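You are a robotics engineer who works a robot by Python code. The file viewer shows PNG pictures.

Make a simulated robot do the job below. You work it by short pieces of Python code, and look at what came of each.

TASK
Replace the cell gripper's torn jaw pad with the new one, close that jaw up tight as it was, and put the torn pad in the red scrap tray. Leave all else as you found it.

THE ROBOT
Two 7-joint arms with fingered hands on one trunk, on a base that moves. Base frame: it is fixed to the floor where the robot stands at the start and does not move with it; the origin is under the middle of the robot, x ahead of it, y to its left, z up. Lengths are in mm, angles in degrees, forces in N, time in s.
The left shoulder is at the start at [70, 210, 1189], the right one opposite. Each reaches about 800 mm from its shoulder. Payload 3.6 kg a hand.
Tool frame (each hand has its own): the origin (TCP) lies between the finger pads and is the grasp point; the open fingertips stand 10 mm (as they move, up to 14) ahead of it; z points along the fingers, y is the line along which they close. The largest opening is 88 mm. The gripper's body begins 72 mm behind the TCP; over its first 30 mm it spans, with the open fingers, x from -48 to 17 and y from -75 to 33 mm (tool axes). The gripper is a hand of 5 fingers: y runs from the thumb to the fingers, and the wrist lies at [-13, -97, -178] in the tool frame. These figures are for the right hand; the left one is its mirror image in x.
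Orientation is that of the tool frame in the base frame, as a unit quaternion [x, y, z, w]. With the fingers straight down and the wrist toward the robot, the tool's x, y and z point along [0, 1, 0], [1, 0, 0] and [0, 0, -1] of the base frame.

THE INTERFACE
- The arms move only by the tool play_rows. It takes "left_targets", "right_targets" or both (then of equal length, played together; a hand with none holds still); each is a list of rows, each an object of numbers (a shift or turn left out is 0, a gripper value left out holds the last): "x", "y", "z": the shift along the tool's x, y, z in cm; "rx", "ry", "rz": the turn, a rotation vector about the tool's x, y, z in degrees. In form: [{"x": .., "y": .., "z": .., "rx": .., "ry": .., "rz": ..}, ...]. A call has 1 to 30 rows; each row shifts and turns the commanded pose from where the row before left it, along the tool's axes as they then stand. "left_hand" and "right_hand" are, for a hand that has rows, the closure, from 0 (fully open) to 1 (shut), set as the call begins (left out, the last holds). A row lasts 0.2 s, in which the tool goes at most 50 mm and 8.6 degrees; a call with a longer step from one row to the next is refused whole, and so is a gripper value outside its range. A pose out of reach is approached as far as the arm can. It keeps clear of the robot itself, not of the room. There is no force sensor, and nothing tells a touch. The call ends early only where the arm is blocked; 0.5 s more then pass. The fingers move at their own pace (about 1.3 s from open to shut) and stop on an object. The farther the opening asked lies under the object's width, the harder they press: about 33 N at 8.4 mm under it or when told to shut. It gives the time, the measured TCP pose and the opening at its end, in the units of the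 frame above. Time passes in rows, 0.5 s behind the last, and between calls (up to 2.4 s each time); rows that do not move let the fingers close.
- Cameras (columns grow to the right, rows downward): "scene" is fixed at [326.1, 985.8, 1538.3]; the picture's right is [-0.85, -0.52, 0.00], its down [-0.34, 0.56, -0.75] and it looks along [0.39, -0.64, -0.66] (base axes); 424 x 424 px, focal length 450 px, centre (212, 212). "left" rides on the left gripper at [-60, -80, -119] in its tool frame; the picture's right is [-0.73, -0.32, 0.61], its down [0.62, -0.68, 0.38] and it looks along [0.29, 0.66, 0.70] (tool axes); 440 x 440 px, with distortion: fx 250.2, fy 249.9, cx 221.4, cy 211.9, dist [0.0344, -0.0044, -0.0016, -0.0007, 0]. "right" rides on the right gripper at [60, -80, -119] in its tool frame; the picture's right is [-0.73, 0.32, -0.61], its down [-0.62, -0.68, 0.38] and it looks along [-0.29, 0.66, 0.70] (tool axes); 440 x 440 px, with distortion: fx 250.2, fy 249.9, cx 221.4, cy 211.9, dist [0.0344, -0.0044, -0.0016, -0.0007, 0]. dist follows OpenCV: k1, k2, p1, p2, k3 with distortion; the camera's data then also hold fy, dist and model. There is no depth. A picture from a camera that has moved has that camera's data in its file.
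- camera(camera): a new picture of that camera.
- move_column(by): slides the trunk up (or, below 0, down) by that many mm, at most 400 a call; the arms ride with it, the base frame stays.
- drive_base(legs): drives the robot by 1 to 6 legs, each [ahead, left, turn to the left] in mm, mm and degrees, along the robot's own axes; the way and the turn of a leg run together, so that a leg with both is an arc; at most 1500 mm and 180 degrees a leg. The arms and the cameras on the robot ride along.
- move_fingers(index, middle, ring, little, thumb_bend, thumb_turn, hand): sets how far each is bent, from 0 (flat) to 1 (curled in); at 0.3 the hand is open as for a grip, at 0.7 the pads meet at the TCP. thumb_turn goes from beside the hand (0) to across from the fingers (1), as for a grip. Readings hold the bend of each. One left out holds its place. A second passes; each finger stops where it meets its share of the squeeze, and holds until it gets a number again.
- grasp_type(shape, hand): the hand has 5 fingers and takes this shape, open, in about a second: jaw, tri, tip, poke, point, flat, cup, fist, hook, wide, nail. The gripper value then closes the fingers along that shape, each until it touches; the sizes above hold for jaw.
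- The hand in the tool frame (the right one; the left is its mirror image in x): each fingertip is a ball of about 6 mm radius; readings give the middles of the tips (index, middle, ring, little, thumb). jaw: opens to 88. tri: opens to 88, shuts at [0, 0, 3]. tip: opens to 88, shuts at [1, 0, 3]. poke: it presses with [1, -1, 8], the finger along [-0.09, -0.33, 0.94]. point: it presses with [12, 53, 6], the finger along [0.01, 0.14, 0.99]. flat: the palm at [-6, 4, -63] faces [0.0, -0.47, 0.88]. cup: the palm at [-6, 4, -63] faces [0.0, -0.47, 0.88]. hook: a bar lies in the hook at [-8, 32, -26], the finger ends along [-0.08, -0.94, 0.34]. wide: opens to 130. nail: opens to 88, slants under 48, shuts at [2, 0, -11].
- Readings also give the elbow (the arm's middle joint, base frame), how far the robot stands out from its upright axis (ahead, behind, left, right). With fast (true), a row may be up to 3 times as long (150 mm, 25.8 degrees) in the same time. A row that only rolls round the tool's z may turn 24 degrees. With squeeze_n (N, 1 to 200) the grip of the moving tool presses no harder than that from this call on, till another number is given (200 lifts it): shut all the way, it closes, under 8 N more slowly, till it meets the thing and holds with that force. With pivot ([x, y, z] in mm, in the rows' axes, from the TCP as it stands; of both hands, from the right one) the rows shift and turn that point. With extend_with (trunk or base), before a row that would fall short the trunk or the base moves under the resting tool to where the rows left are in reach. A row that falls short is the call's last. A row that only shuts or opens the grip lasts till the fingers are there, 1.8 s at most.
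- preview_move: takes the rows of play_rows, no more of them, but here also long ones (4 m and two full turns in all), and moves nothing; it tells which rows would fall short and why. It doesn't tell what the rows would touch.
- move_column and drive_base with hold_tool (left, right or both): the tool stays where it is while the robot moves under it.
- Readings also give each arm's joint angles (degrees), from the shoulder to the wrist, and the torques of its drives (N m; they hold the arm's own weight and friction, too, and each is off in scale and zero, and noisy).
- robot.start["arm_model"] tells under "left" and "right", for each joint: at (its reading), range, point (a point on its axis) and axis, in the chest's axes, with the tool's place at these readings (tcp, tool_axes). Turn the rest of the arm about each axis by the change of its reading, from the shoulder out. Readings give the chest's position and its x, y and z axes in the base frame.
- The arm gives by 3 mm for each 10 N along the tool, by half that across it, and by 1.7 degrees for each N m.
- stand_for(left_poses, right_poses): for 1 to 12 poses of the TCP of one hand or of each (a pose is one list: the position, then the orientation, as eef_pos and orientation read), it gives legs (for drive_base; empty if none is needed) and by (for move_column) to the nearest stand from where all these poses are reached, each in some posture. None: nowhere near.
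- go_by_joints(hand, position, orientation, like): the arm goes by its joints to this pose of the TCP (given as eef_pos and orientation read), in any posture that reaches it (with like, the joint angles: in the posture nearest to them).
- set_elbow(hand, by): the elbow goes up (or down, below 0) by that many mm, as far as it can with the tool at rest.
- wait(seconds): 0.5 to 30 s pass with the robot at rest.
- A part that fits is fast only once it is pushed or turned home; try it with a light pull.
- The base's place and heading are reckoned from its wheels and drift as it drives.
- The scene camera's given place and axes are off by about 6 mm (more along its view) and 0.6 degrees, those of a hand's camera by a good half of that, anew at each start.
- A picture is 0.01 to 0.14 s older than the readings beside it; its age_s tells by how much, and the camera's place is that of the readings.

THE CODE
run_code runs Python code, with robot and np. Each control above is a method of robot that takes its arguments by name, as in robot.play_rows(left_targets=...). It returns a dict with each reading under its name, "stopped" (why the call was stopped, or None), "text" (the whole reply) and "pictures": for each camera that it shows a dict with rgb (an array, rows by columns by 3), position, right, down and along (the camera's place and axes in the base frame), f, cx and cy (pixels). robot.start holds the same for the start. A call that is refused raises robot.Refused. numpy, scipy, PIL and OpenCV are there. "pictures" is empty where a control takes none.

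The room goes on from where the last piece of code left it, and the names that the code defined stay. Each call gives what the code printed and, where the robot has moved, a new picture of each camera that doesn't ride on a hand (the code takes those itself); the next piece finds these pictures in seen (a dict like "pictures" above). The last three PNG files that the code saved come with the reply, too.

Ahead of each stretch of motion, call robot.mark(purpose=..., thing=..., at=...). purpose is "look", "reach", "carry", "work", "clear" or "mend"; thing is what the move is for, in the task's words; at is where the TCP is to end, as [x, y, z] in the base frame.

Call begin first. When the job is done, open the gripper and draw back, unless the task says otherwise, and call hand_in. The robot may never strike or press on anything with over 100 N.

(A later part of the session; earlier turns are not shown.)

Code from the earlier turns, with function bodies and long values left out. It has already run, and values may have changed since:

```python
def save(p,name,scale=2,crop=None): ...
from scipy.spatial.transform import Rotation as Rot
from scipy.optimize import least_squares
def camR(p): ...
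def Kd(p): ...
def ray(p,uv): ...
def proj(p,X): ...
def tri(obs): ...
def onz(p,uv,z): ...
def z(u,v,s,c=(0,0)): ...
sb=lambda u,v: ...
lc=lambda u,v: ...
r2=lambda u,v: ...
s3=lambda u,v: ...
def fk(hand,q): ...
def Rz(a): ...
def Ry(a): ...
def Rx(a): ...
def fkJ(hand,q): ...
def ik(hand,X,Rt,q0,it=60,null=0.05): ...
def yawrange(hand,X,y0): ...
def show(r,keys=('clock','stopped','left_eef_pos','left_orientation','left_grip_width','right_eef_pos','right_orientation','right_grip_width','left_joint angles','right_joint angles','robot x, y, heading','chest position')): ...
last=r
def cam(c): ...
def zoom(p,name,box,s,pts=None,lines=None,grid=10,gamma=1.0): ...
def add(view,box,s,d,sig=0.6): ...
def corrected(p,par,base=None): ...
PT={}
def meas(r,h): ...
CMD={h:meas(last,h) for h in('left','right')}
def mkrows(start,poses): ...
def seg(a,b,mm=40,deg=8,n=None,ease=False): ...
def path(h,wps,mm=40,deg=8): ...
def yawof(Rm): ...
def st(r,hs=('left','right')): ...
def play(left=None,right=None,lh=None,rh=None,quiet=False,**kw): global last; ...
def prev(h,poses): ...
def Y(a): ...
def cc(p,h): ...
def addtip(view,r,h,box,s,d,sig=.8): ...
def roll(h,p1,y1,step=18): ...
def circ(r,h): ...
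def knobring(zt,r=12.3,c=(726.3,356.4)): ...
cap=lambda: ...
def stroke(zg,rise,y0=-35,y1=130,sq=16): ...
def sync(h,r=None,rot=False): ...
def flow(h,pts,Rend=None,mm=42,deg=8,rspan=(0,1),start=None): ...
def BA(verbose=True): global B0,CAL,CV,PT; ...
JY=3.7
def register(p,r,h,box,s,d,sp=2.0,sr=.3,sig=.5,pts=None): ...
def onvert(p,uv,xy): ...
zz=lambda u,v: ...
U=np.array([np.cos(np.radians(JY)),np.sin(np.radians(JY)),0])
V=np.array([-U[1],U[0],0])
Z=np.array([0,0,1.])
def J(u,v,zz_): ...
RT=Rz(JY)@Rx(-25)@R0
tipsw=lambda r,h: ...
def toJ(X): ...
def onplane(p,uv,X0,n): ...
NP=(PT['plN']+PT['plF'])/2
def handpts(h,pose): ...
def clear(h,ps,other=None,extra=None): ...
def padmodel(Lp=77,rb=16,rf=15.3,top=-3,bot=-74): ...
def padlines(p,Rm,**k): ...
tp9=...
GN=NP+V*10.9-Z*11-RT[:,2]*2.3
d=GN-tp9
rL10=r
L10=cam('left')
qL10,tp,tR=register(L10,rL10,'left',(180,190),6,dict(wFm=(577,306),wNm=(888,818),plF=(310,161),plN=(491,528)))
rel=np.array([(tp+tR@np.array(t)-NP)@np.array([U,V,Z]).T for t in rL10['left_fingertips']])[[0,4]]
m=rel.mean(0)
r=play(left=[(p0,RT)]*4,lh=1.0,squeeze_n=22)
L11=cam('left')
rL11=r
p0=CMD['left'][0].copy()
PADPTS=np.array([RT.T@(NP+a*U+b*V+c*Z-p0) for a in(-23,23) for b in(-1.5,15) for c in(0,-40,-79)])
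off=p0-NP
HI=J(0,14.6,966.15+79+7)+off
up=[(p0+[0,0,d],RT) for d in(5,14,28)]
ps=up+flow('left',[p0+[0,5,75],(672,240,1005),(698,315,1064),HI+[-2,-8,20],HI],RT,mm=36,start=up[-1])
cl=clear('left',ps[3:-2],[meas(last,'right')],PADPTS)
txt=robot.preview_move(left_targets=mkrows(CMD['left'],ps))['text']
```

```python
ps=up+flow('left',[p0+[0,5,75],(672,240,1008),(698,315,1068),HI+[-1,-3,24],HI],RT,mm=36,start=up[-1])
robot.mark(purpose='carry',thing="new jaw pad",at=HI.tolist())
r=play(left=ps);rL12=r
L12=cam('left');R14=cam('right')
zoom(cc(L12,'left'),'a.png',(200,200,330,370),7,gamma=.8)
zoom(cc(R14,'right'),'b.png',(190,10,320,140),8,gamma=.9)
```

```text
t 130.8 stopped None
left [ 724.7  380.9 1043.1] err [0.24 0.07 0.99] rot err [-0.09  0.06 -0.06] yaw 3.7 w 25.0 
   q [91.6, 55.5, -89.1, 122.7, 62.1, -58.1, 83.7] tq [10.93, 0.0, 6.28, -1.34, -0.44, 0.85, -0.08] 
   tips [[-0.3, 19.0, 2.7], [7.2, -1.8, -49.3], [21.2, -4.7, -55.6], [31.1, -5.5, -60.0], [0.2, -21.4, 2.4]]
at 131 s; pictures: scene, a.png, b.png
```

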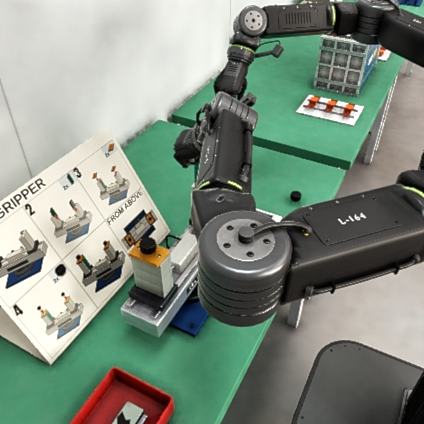

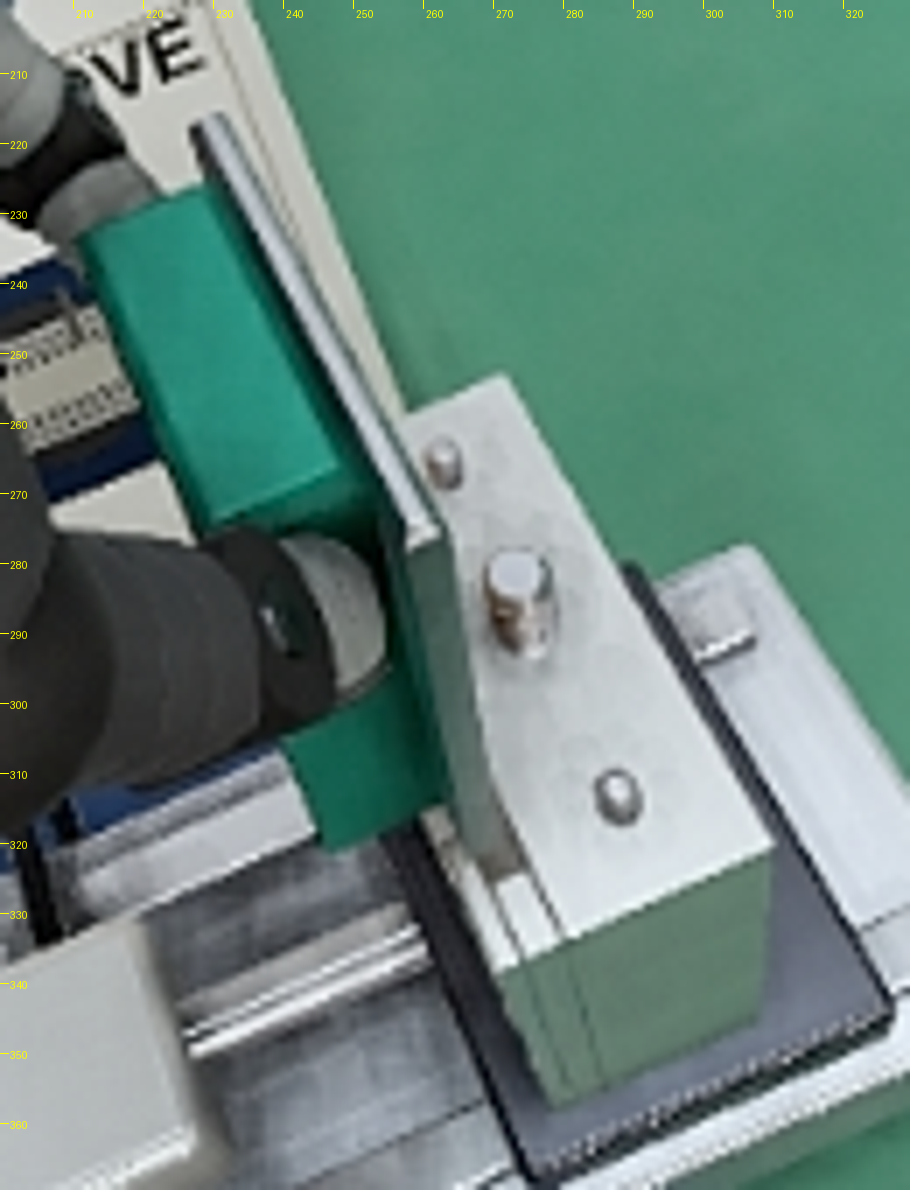

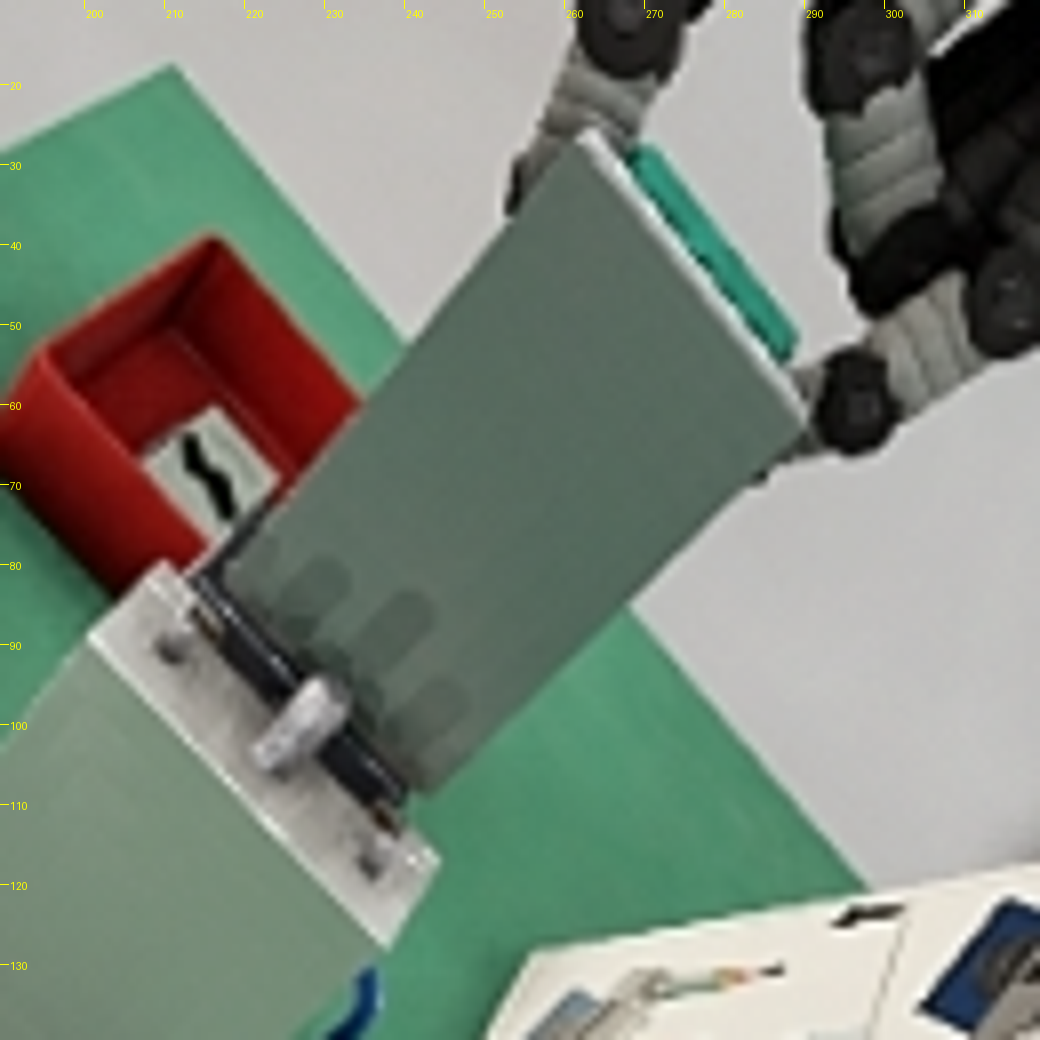

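```python
PT['slotNF']=J(-23.85,16.7,966.15);PT['slotNB']=J(-23.95,12.35,966.15)
qa,tpa,tRa=register(L12,rL12,'left',(200,200),7,dict(tFO=(504,372),tNO=(774,847),tNI=(495,976),stud=(516,572),jbNI=(552,1112),jbNO=(758,1020),slotNF=(493,881),slotNB=(528,870)))
qb,_,_=register(R14,rL12,'right',(190,10),8,dict(tNO=(86,636),tFO=(388,950),tFI=(441,860),tNI=(163,559),stud=(322,697)))
from scipy.ndimage import map_coordinates,gaussian_filter
def edgepts(p,A,B,t0=.1,t1=.9,n=14,w=2.2):
    img=np.asarray(p['rgb']).astype(float);img=gaussian_filter(img,(.5,.5,0));out=[]
    for t in np.linspace(t0,t1,n):
        X=A+(B-A)*t;a,b=proj(p,[X,X+(B-A)*.01]);d=(b-a)/np.linalg.norm(b-a);nr=np.array([-d[1],d[0]])
        ss=np.arange(-w,w+.01,.1);pp=a+ss[:,None]*nr
        val=np.stack([map_coordinates(img[...,c],[pp[:,1],pp[:,0]],order=3) for c in range(3)],1)
        g=np.linalg.norm(np.gradient(val,axis=0),axis=1)*10;i=g.argmax()
        if 1<i<len(ss)-2 and g[i]>5: out.append(pp[i])
    return out
def linedist(p,A,B,pts):
    if len(pts)==0:return np.zeros(0)
    L_=proj(p,[A+(B-A)*t for t in np.linspace(-.1,1.1,25)]);pts=np.array(pts);out=[]
    for q in pts:
        i=min(np.linalg.norm(L_[:-1]+np.diff(L_,axis=0)/2-q,axis=1).argmin(),23);d=L_[i+1]-L_[i];d/=np.linalg.norm(d);e=q-L_[i];out.append(d[0]*e[1]-d[1]*e[0])
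    return np.array(out)
def padpose(x): return J(x[0],x[1],x[2]),Rz(JY)@Rot.from_rotvec(np.radians(x[3:6])).as_matrix()
def fitpad(pobs,x0):
    def f(x):
        p,Rm=padpose(x);Lp=x[6];res=[]
        for q,Xm,uv,sg in pobs:
            Xm=np.array(Xm,float);Xm[2]=Xm[2] if Xm[2]>-50 else Xm[2]+77-Lp
            res.append((proj(q,p+Rm@Xm)[0]-uv)/sg)
        return np.r_[np.concatenate(res),(Lp-78)/1.5]
    so=least_squares(f,x0);print(so.x,so.fun.round(1));return so.x
za=lambda u,v:np.array(z(u,v,7,(200,200)));zb=lambda u,v:np.array(z(u,v,8,(190,10)))
pobs=[(qa,(22.5,0,0),za(211,119),.5),(qa,(-22.5,0,0),za(424,535),.5),(qa,(-22.5,0,-77),za(485,856),.7),(qa,(-16,15.3,-75),za(326,853),.7),(qa,(16,15.3,-2),za(78,236),.8),
 (qb,(-22.5,-1.5,0),zb(575,138),.6),(qb,(22.5,-1.5,0),zb(808,428),.6),(qb,(-22.5,-1.5,-77),zb(216,574),.6),(qb,(22.5,-1.5,-77),zb(424,800),.6)]
x=fitpad(pobs,[0,14.6,1052,0,0,0,78]);pp,pR=padpose(x)
for u_ in(-22.5,22.5):print('bottom',toJ(pp+pR@[u_,0,-x[6]]))
slot=[np.array([J(a,b,966.15) for a,b in[(-23.85,16.7),(-23.85,12.35),(23.6,12.35),(23.6,16.7),(-23.85,16.7)]])]
zoom(qa,'a.png',(235,265,315,345),12,gamma=.7,lines=padlines(pp,pR,Lp=x[6],top=-2,bot=2-x[6])+slot)
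zoom(qb,'b.png',(195,15,305,135),9,gamma=.9,lines=padlines(pp,pR,Lp=x[6])[:12]+slot)
zoom(qa,'c.png',(235,265,315,345),12,gamma=.7)
```

```text
shift [ 0.29  0.41 -1.77 -0.13  0.16  0.14] res [[0.0, -0.0], [-0.2, -0.2], [0.6, -0.5], [0.1, 0.4], [0.4, 0.3], [-0.1, -0.1], [-0.5, 0.4], [-0.3, -0.2]]
shift [ 1.36  0.05  0.76  0.02 -0.   -0.11] res [[-0.2, 0.1], [-0.3, 0.1], [-0.1, 0.0], [-0.3, 0.2], [0.9, -0.3]]
[   0.15   12.7  1050.96    2.86    0.68    0.67   77.27] [-0.1 -0.8 -0.2 -0.6 -0.3  0.3 -0.1 -0.4  0.6  1.7  0.4 -0.5 -1.5 -0.5  0.8  0.9 -0.8 -0.5 -0.5]
bottom [-23.29  16.28 974.05]
bottom [ 21.7   16.82 973.53]
at 131 s; pictures: a.png, b.png, c.png
```

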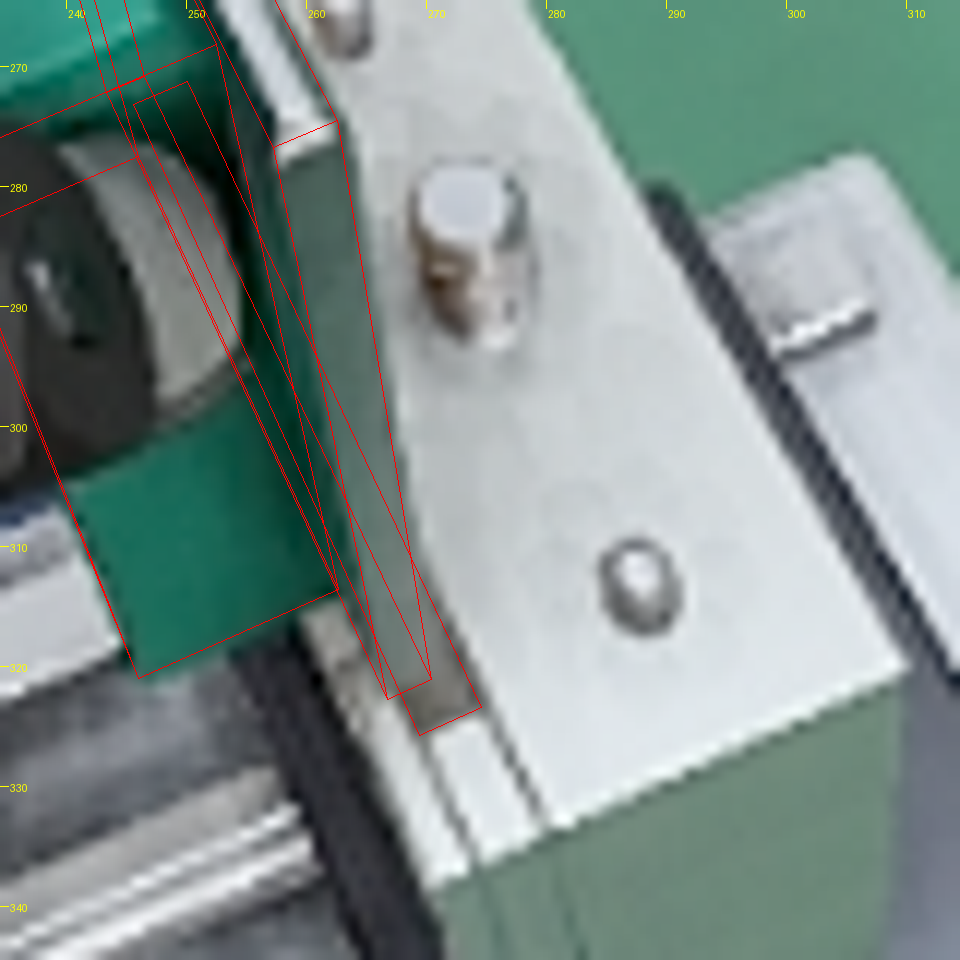

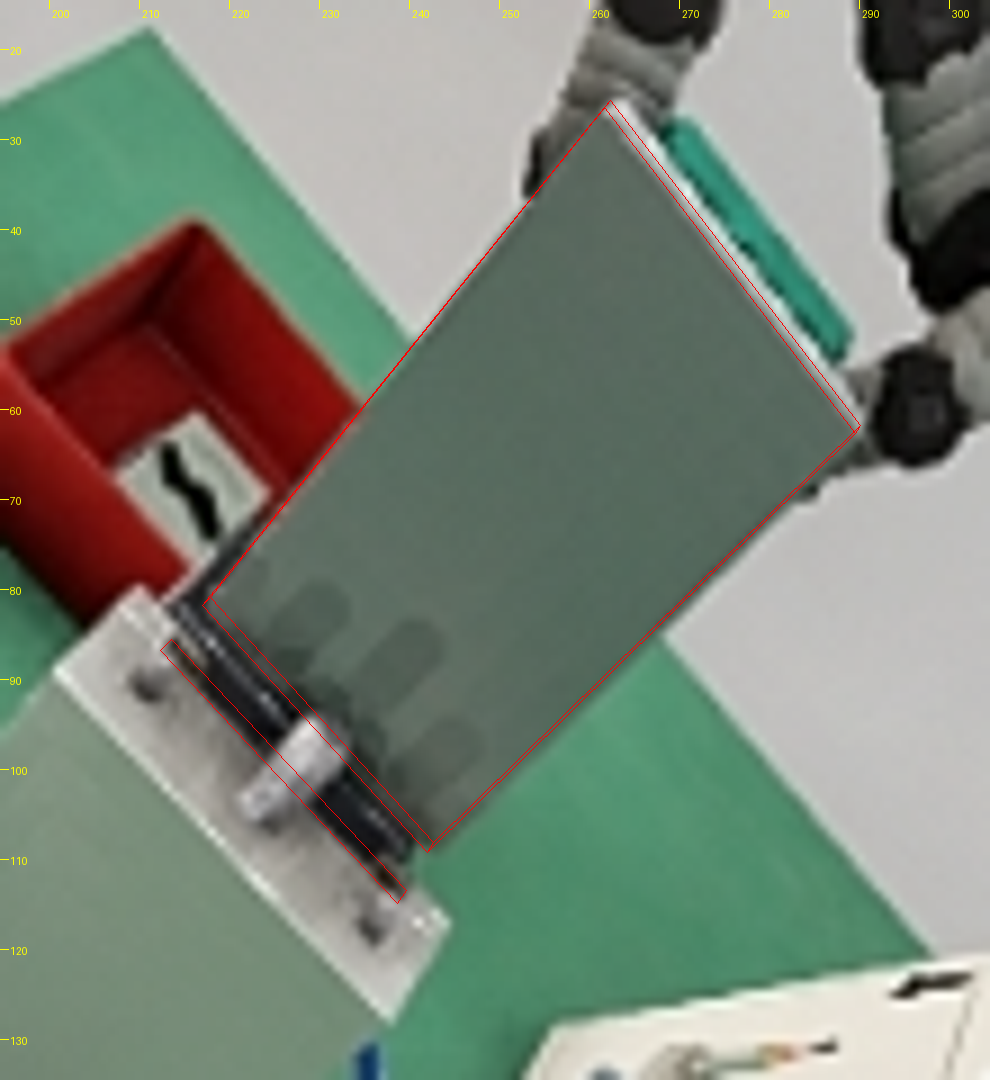

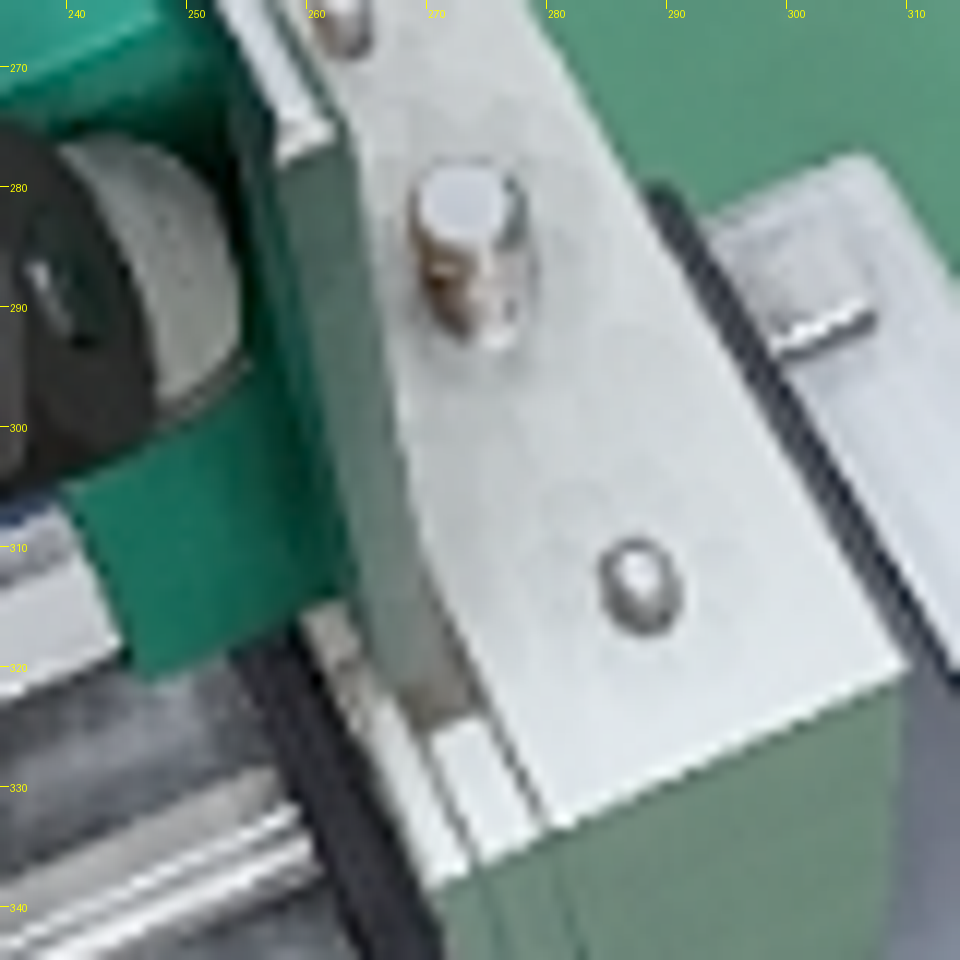

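```python
r=robot.camera(camera='left');L12b=r['pictures']['left'];print(r.get('clock'))
def greenedge(p,rows=range(308,319)):
    a=np.asarray(p['rgb']).astype(float);g=(a[...,1]-a[...,0])/(a.sum(2)+30);out=[]
    for v in rows:
        s=g[v,232:262];th=0.6*np.median(s[s>0.6*s.max()]);i=np.argmax(s>th);out.append(232+i-1+(th-s[i-1])/(s[i]-s[i-1]))
    return np.array(out)
print(greenedge(L12),greenedge(L12b))
zoom(L12b,'a.png',(235,265,315,345),12,gamma=.7);zoom(L11,'b.png',(235,265,315,345),12,gamma=.6)
```

```text
None
[240.58 241.61 241.67 242.23 242.58 243.43 243.59 244.05 244.48 244.7  245.1 ] [240.63 241.62 241.67 242.3  242.61 243.45 243.56 244.08 244.47 244.64 245.  ]
at 131 s; pictures: a.png, b.png
```

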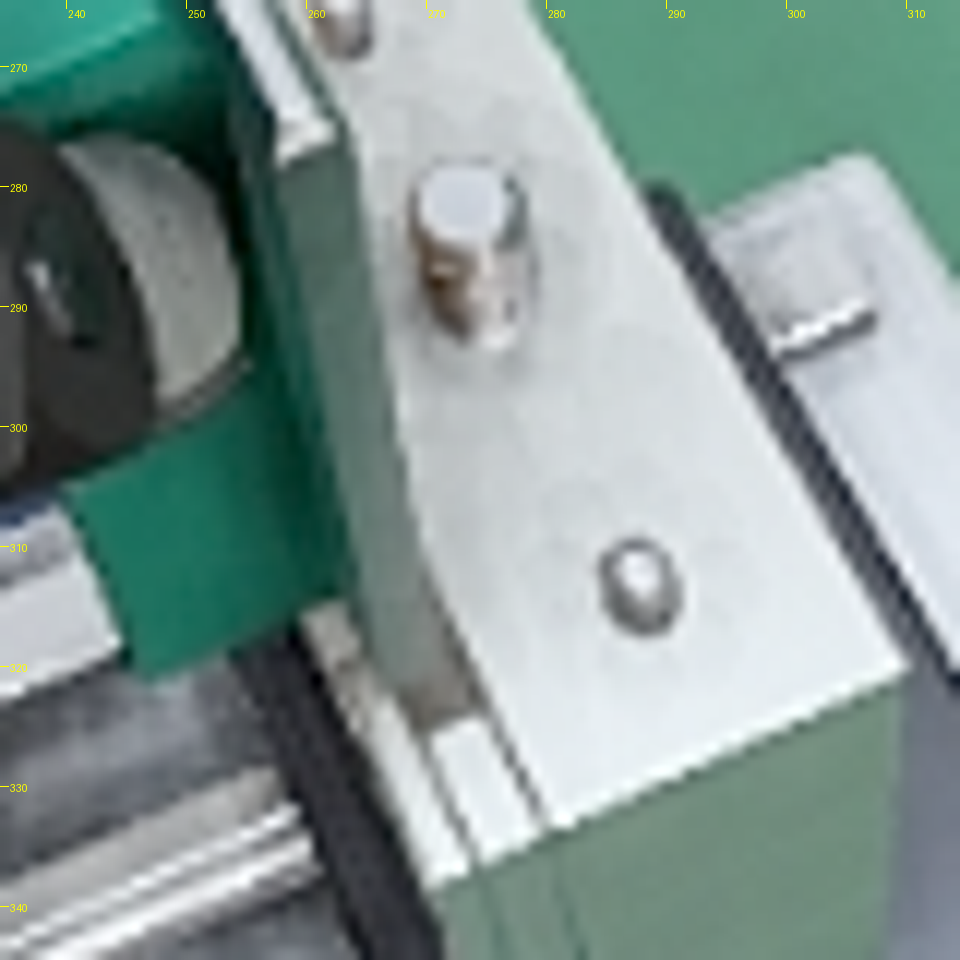

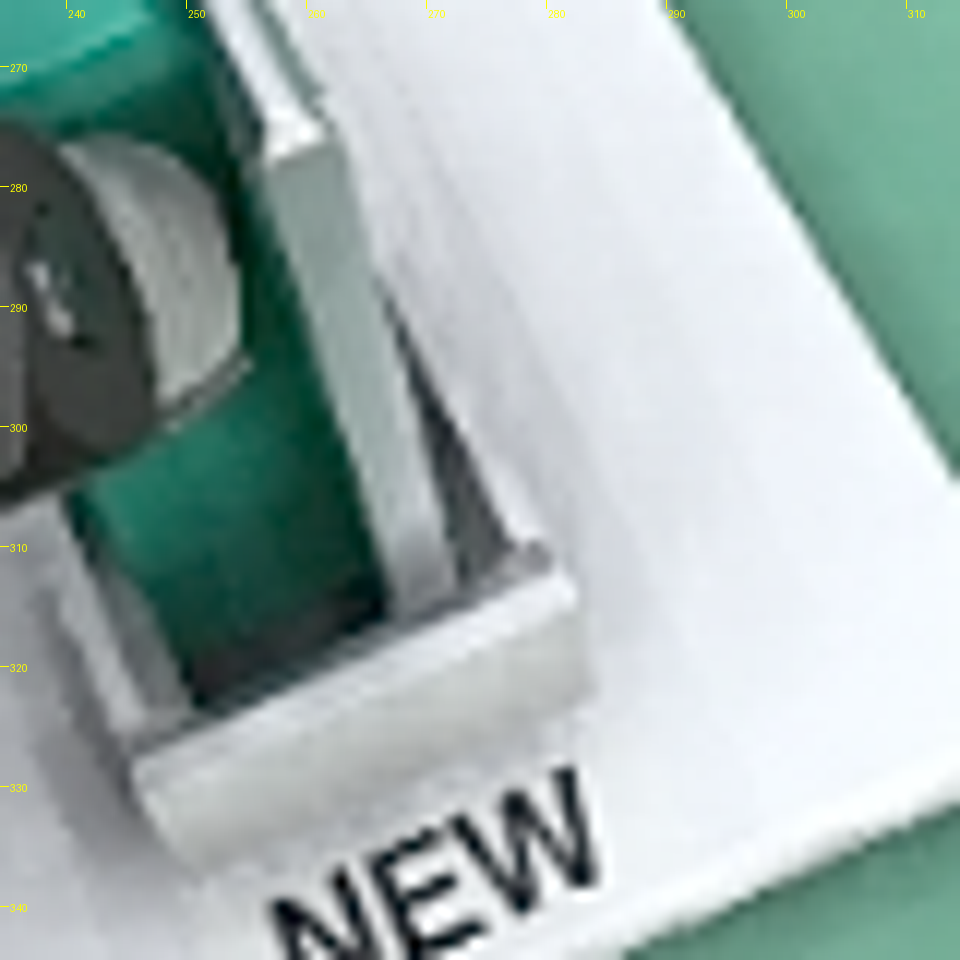

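```python
def adjust(h,pivot,rotJ,shift,true_tcp):
    """turn about a world pivot (rotation vector in jaw axes) and shift; returns new commanded pose"""
    dR=Rot.from_rotvec(np.radians(Rz(JY)@np.array(rotJ,float))).as_matrix()
    d=(pivot+dR@(true_tcp-pivot)+shift)-true_tcp
    return CMD[h][0]+d,dR@CMD[h][1]
bc=pp+pR@[0,0,-x[6]];print(toJ(bc))
tg=adjust('left',bc,[-2.6,-.4,-.6],J(-.3,14.5,968.4)-bc,tpa)
robot.mark(purpose='work',thing="new jaw pad",at=J(0,25,955).tolist())
r=play(left=seg(CMD['left'],tg,n=3));rL13=r
L13=cam('left');R15=cam('right')
print(greenedge(L13))
zoom(cc(L13,'left'),'a.png',(200,200,330,370),7,gamma=.8)
zoom(cc(R15,'right'),'b.png',(190,10,320,140),8,gamma=.9)
zoom(L13,'c.png',(245,290,305,350),16,gamma=.8)
```

```text
[ -0.79  16.55 973.79]
t 131.9 stopped None
left [ 725.1  382.4 1036.4] err [0.57 0.57 0.12] rot err [ 0.07 -0.31  0.07] yaw 3.0 w 25.1 
   q [89.5, 57.6, -88.9, 123.1, 61.0, -54.0, 83.4] tq [10.3, 0.34, 5.84, -0.74, -0.19, 0.69, -0.11] 
   tips [[-0.3, 19.0, 2.7], [7.2, -1.8, -49.3], [21.8, -3.1, -55.0], [31.1, -5.5, -60.0], [0.7, -21.3, 1.9]]
[238.57 238.58 239.34 239.74 240.17 240.44 240.66 241.32 241.64 241.57 242.42]
at 132 s; pictures: scene, a.png, b.png, c.png
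```

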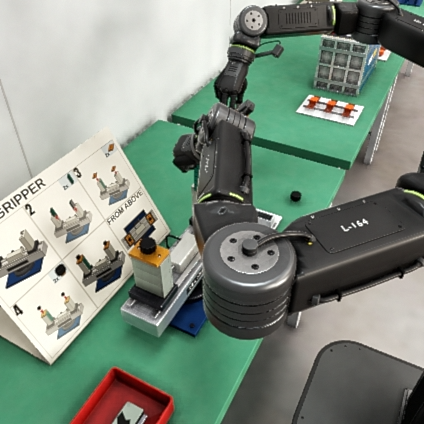

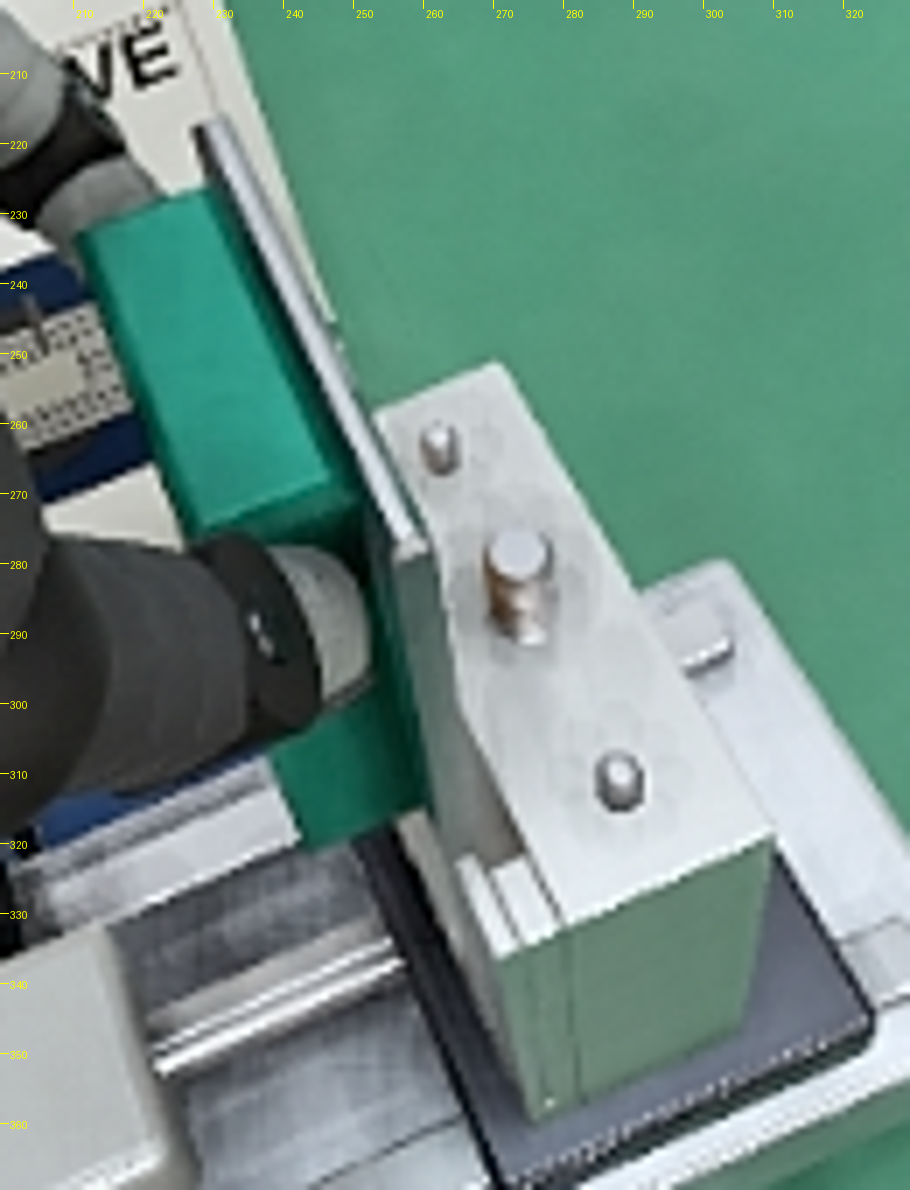

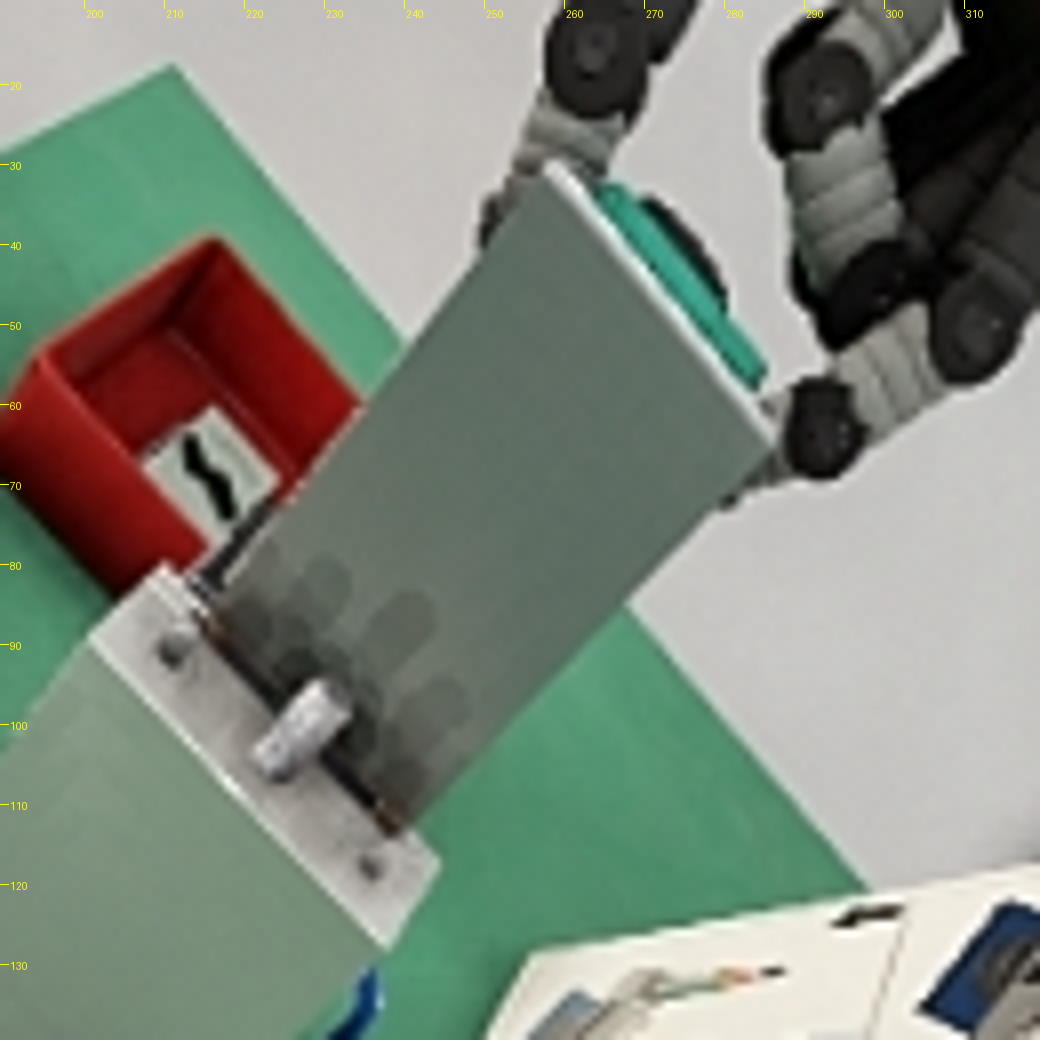

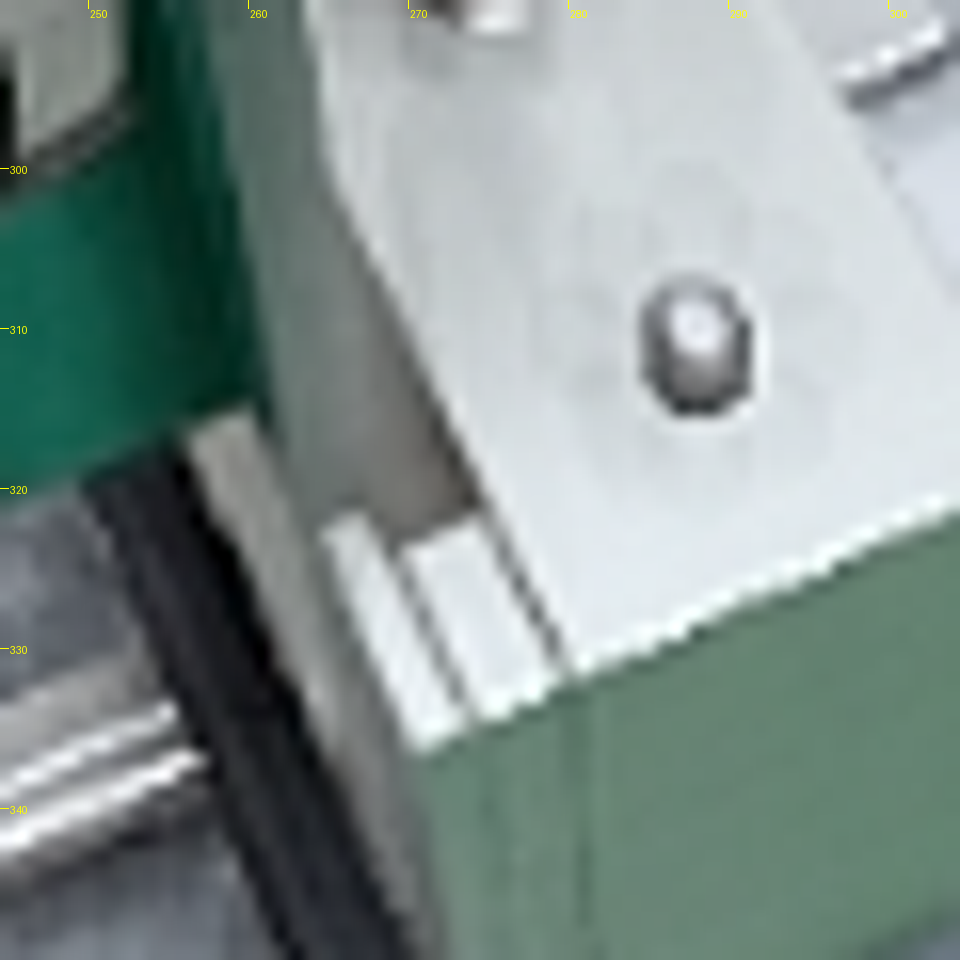

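```python
qa,tpa,tRa=register(L13,rL13,'left',(200,200),7,dict(tFO=(499,360),tNO=(776,835),tNI=(499,960),stud=(519,552),jbNI=(533,1122),jbNO=(742,1031),slotNF=(486,868),slotNB=(524,854)))
def autofit(qa,qb,x0,th=1.7,it=3):
    x=np.array(x0,float)
    def E(x):
        Lp=x[6]
        return [(qa,(-22.5,-th,0),(22.5,-th,0),.15,.9,.4),(qa,(-22.5,-th,0),(-22.5,-th,-Lp),.08,.4,.4),
                (qa,(-16,15.3,-2),(-16,15.3,2-Lp),.62,.95,.4),(qa,(-16,15.3,2-Lp),(-16,2,2-Lp),.15,.8,.4),(qa,(16,15.3,-2),(-16,15.3,-2),.1,.8,.7),
                (qb,(-22.5,-th,0),(-22.5,-th,-Lp),.25,.85,.4),(qb,(22.5,-th,0),(22.5,-th,-Lp),.2,.9,.4)]
    for k in range(it):
        p,Rm=padpose(x);ep=[edgepts(q,p+Rm@A,p+Rm@B,t0,t1,8,2.0) for q,A,B,t0,t1,sg in E(x)]
        def f(y):
            p,Rm=padpose(y);res=[linedist(q,p+Rm@A,p+Rm@B,e)/sg/2 for (q,A,B,t0,t1,sg),e in zip(E(y),ep)]
            for q,Xm,uv,sg in pobs:
                Xm=np.array(Xm,float);Xm[2]=Xm[2] if Xm[2]>-50 else Xm[2]+77-y[6]
                res.append((proj(q,p+Rm@Xm)[0]-uv)/sg)
            return np.r_[np.concatenate(res),(y[6]-78)/1.]
        x=least_squares(f,x,loss='soft_l1').x
    p,Rm=padpose(x);print(x,[(len(e),round(float(np.mean(linedist(q,p+Rm@A,p+Rm@B,e))),2)) for (q,A,B,t0,t1,sg),e in zip(E(x),ep) if len(e)])
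    for u_ in(-22.5,22.5):print('bottom',toJ(p+Rm@[u_,0,-x[6]]))
    return x
pobs=[(qa,(22.5,0,0),za(211,122),.5),(qa,(-22.5,0,0),za(410,546),.5),(qa,(-22.5,0,-77),np.array(z(335,523,16,(245,290))),.7),(qa,(-16,15.3,-75),za(304,852),.7),(qa,(16,15.3,-2),za(76,236),.8),
 (qb,(-22.5,-1.5,0),zb(542,171),.6),(qb,(22.5,-1.5,0),zb(775,447),.6),(qb,(-22.5,-1.5,-77),zb(206,604),.8),(qb,(22.5,-1.5,-77),zb(408,824),.8)]
x=fitpad(pobs,x);x=autofit(qa,qb,x);pp,pR=padpose(x)
zoom(qa,'a.png',(205,205,305,345),8,gamma=.7,lines=padlines(pp,pR,Lp=x[6],top=-2,bot=2-x[6])+slot)
zoom(qb,'b.png',(195,60,265,130),14,gamma=.9,lines=padlines(pp,pR,Lp=x[6])[:12]+slot)
zoom(qb,'c.png',(195,60,265,130),14,gamma=.9)
```

```text
shift [-0.46  0.93 -0.06  0.15  0.15  0.17] res [[0.1, -0.2], [-0.1, -0.6], [-0.2, -0.1], [-0.1, 0.3], [0.1, 0.6], [-0.3, -0.2], [0.2, 0.2], [0.1, 0.0]]
[  -0.6    16.85 1044.96    1.3    -0.67   -1.17   77.32] [-0.1 -0.5 -0.1 -0.5 -0.4  0.2 -0.2 -0.7  0.4  1.6  0.7 -0.6 -1.3 -0.2  0.   0.8 -0.6 -0.4 -0.5]
[  -0.56   17.17 1044.72    1.26   -0.44   -0.25   77.71] [(7, -0.84), (8, -0.55), (8, 0.2), (8, 0.32), (6, 0.41), (8, 0.37), (8, -0.96)]
bottom [-22.46  18.97 966.86]
bottom [ 22.54  18.78 967.21]
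at 132 s; pictures: a.png, b.png, c.png
```

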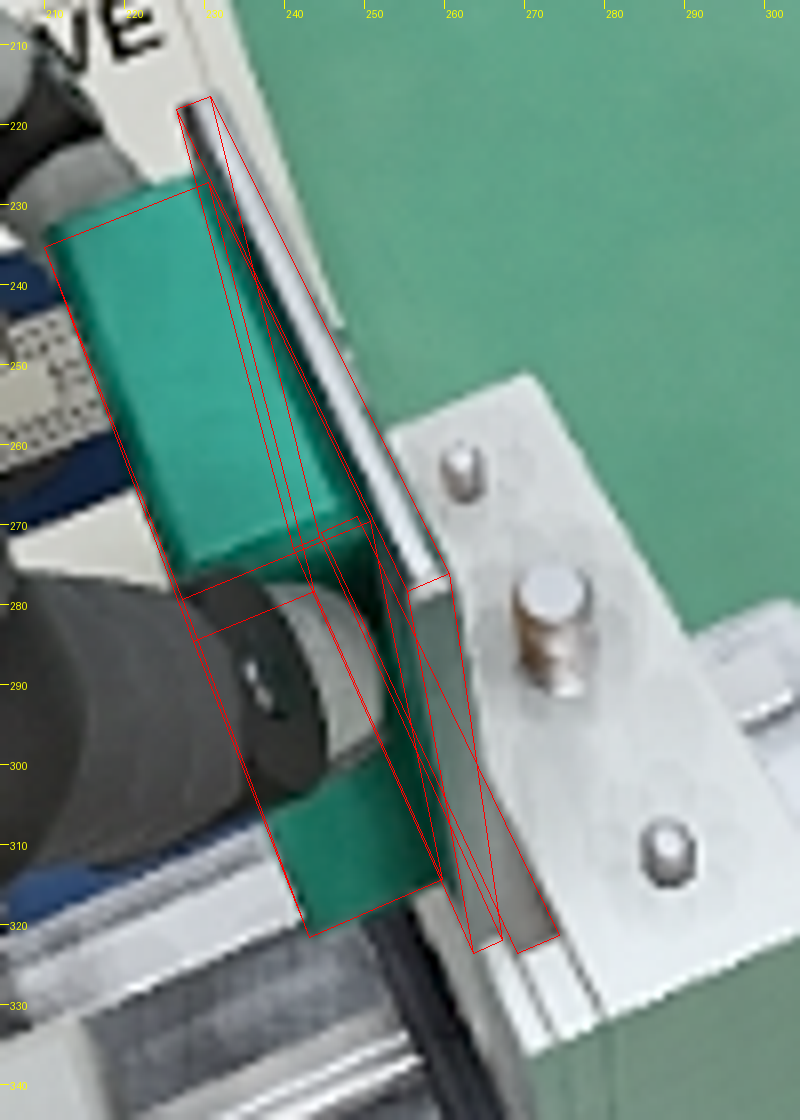

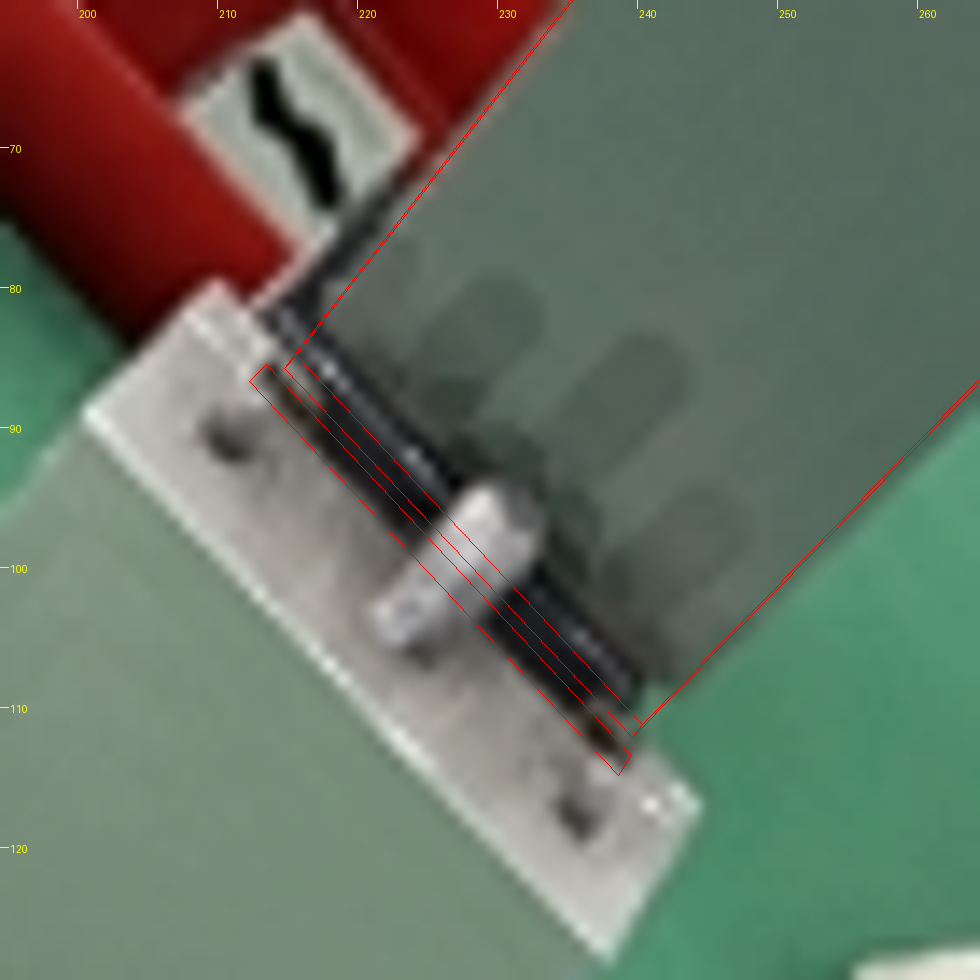

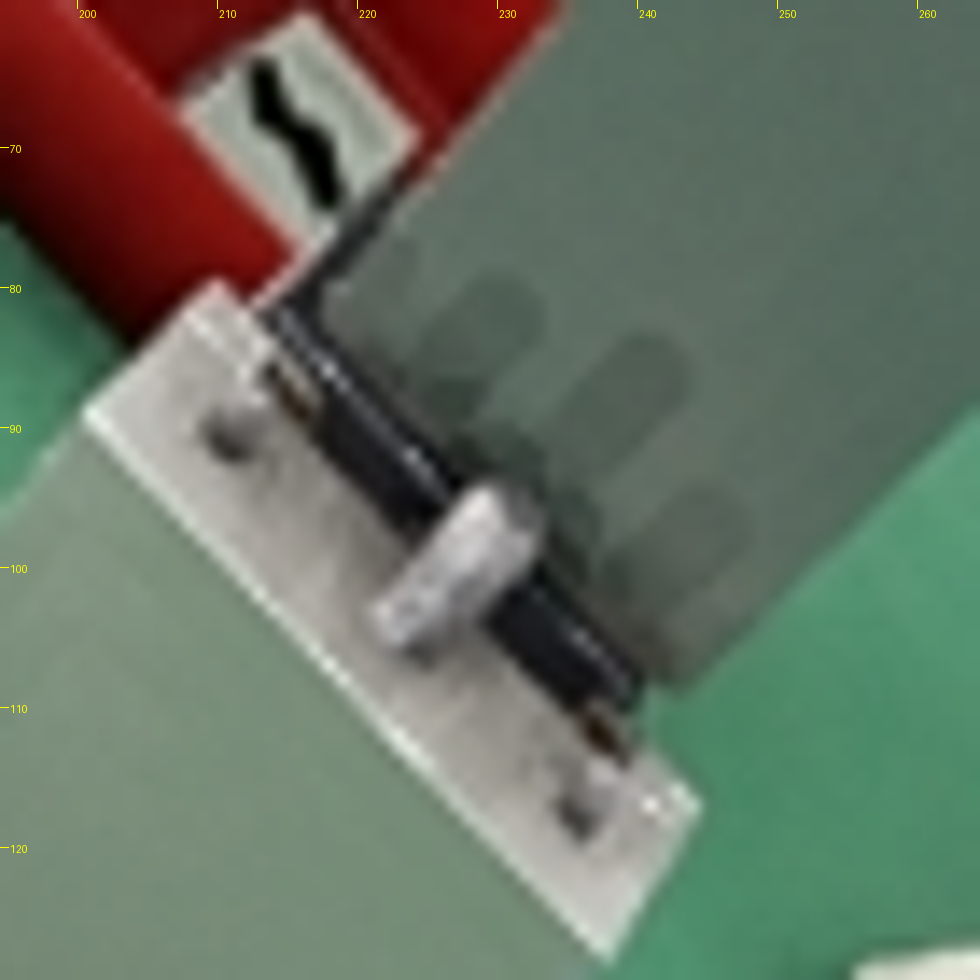

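```python
qb['rgb']=R15['rgb'];x=autofit(qa,qb,x)
robot.mark(purpose='mend',thing="new jaw pad",at=[725,380,1039.5])
p0,Rl=CMD['left']
r=play(left=[(p0+[0,0,3.2],Rl),(p0+[0,0,3.2],Rl),(p0+[0,0,3.2]-2.0*V,Rl)]);rL14=r
L14=cam('left');R16=cam('right')
print(greenedge(L14))
zoom(cc(L14,'left'),'a.png',(200,200,330,370),7,gamma=.8)
zoom(cc(R16,'right'),'b.png',(190,10,320,140),8,gamma=.9)
zoom(L14,'c.png',(245,290,305,350),16,gamma=.8)
```

```text
[  -0.55   17.22 1044.7     1.23   -0.5    -0.15   77.78] [(8, -0.76), (8, -0.56), (8, 0.21), (8, 0.34), (6, 0.33), (8, 0.32), (8, -1.05)]
bottom [-22.37  18.95 966.74]
bottom [ 22.62  18.83 967.13]
t 132.9 stopped None
left [ 724.8  381.9 1039.7] err [0.14 2.07 0.22] rot err [ 0.07 -0.31  0.07] yaw 3.0 w 25.1 
   q [89.8, 57.2, -88.7, 123.0, 61.3, -54.4, 83.5] tq [11.19, -0.56, 6.42, -1.03, -0.36, 0.72, -0.08] 
   tips [[-0.3, 19.0, 2.7], [7.2, -1.8, -49.3], [21.8, -3.1, -55.0], [31.1, -5.5, -60.0], [0.7, -21.3, 1.9]]
[237.41 238.57 239.18 239.4  239.65 240.37 240.43 240.64 241.43 241.68 241.58]
at 133 s; pictures: scene, a.png, b.png, c.png
```

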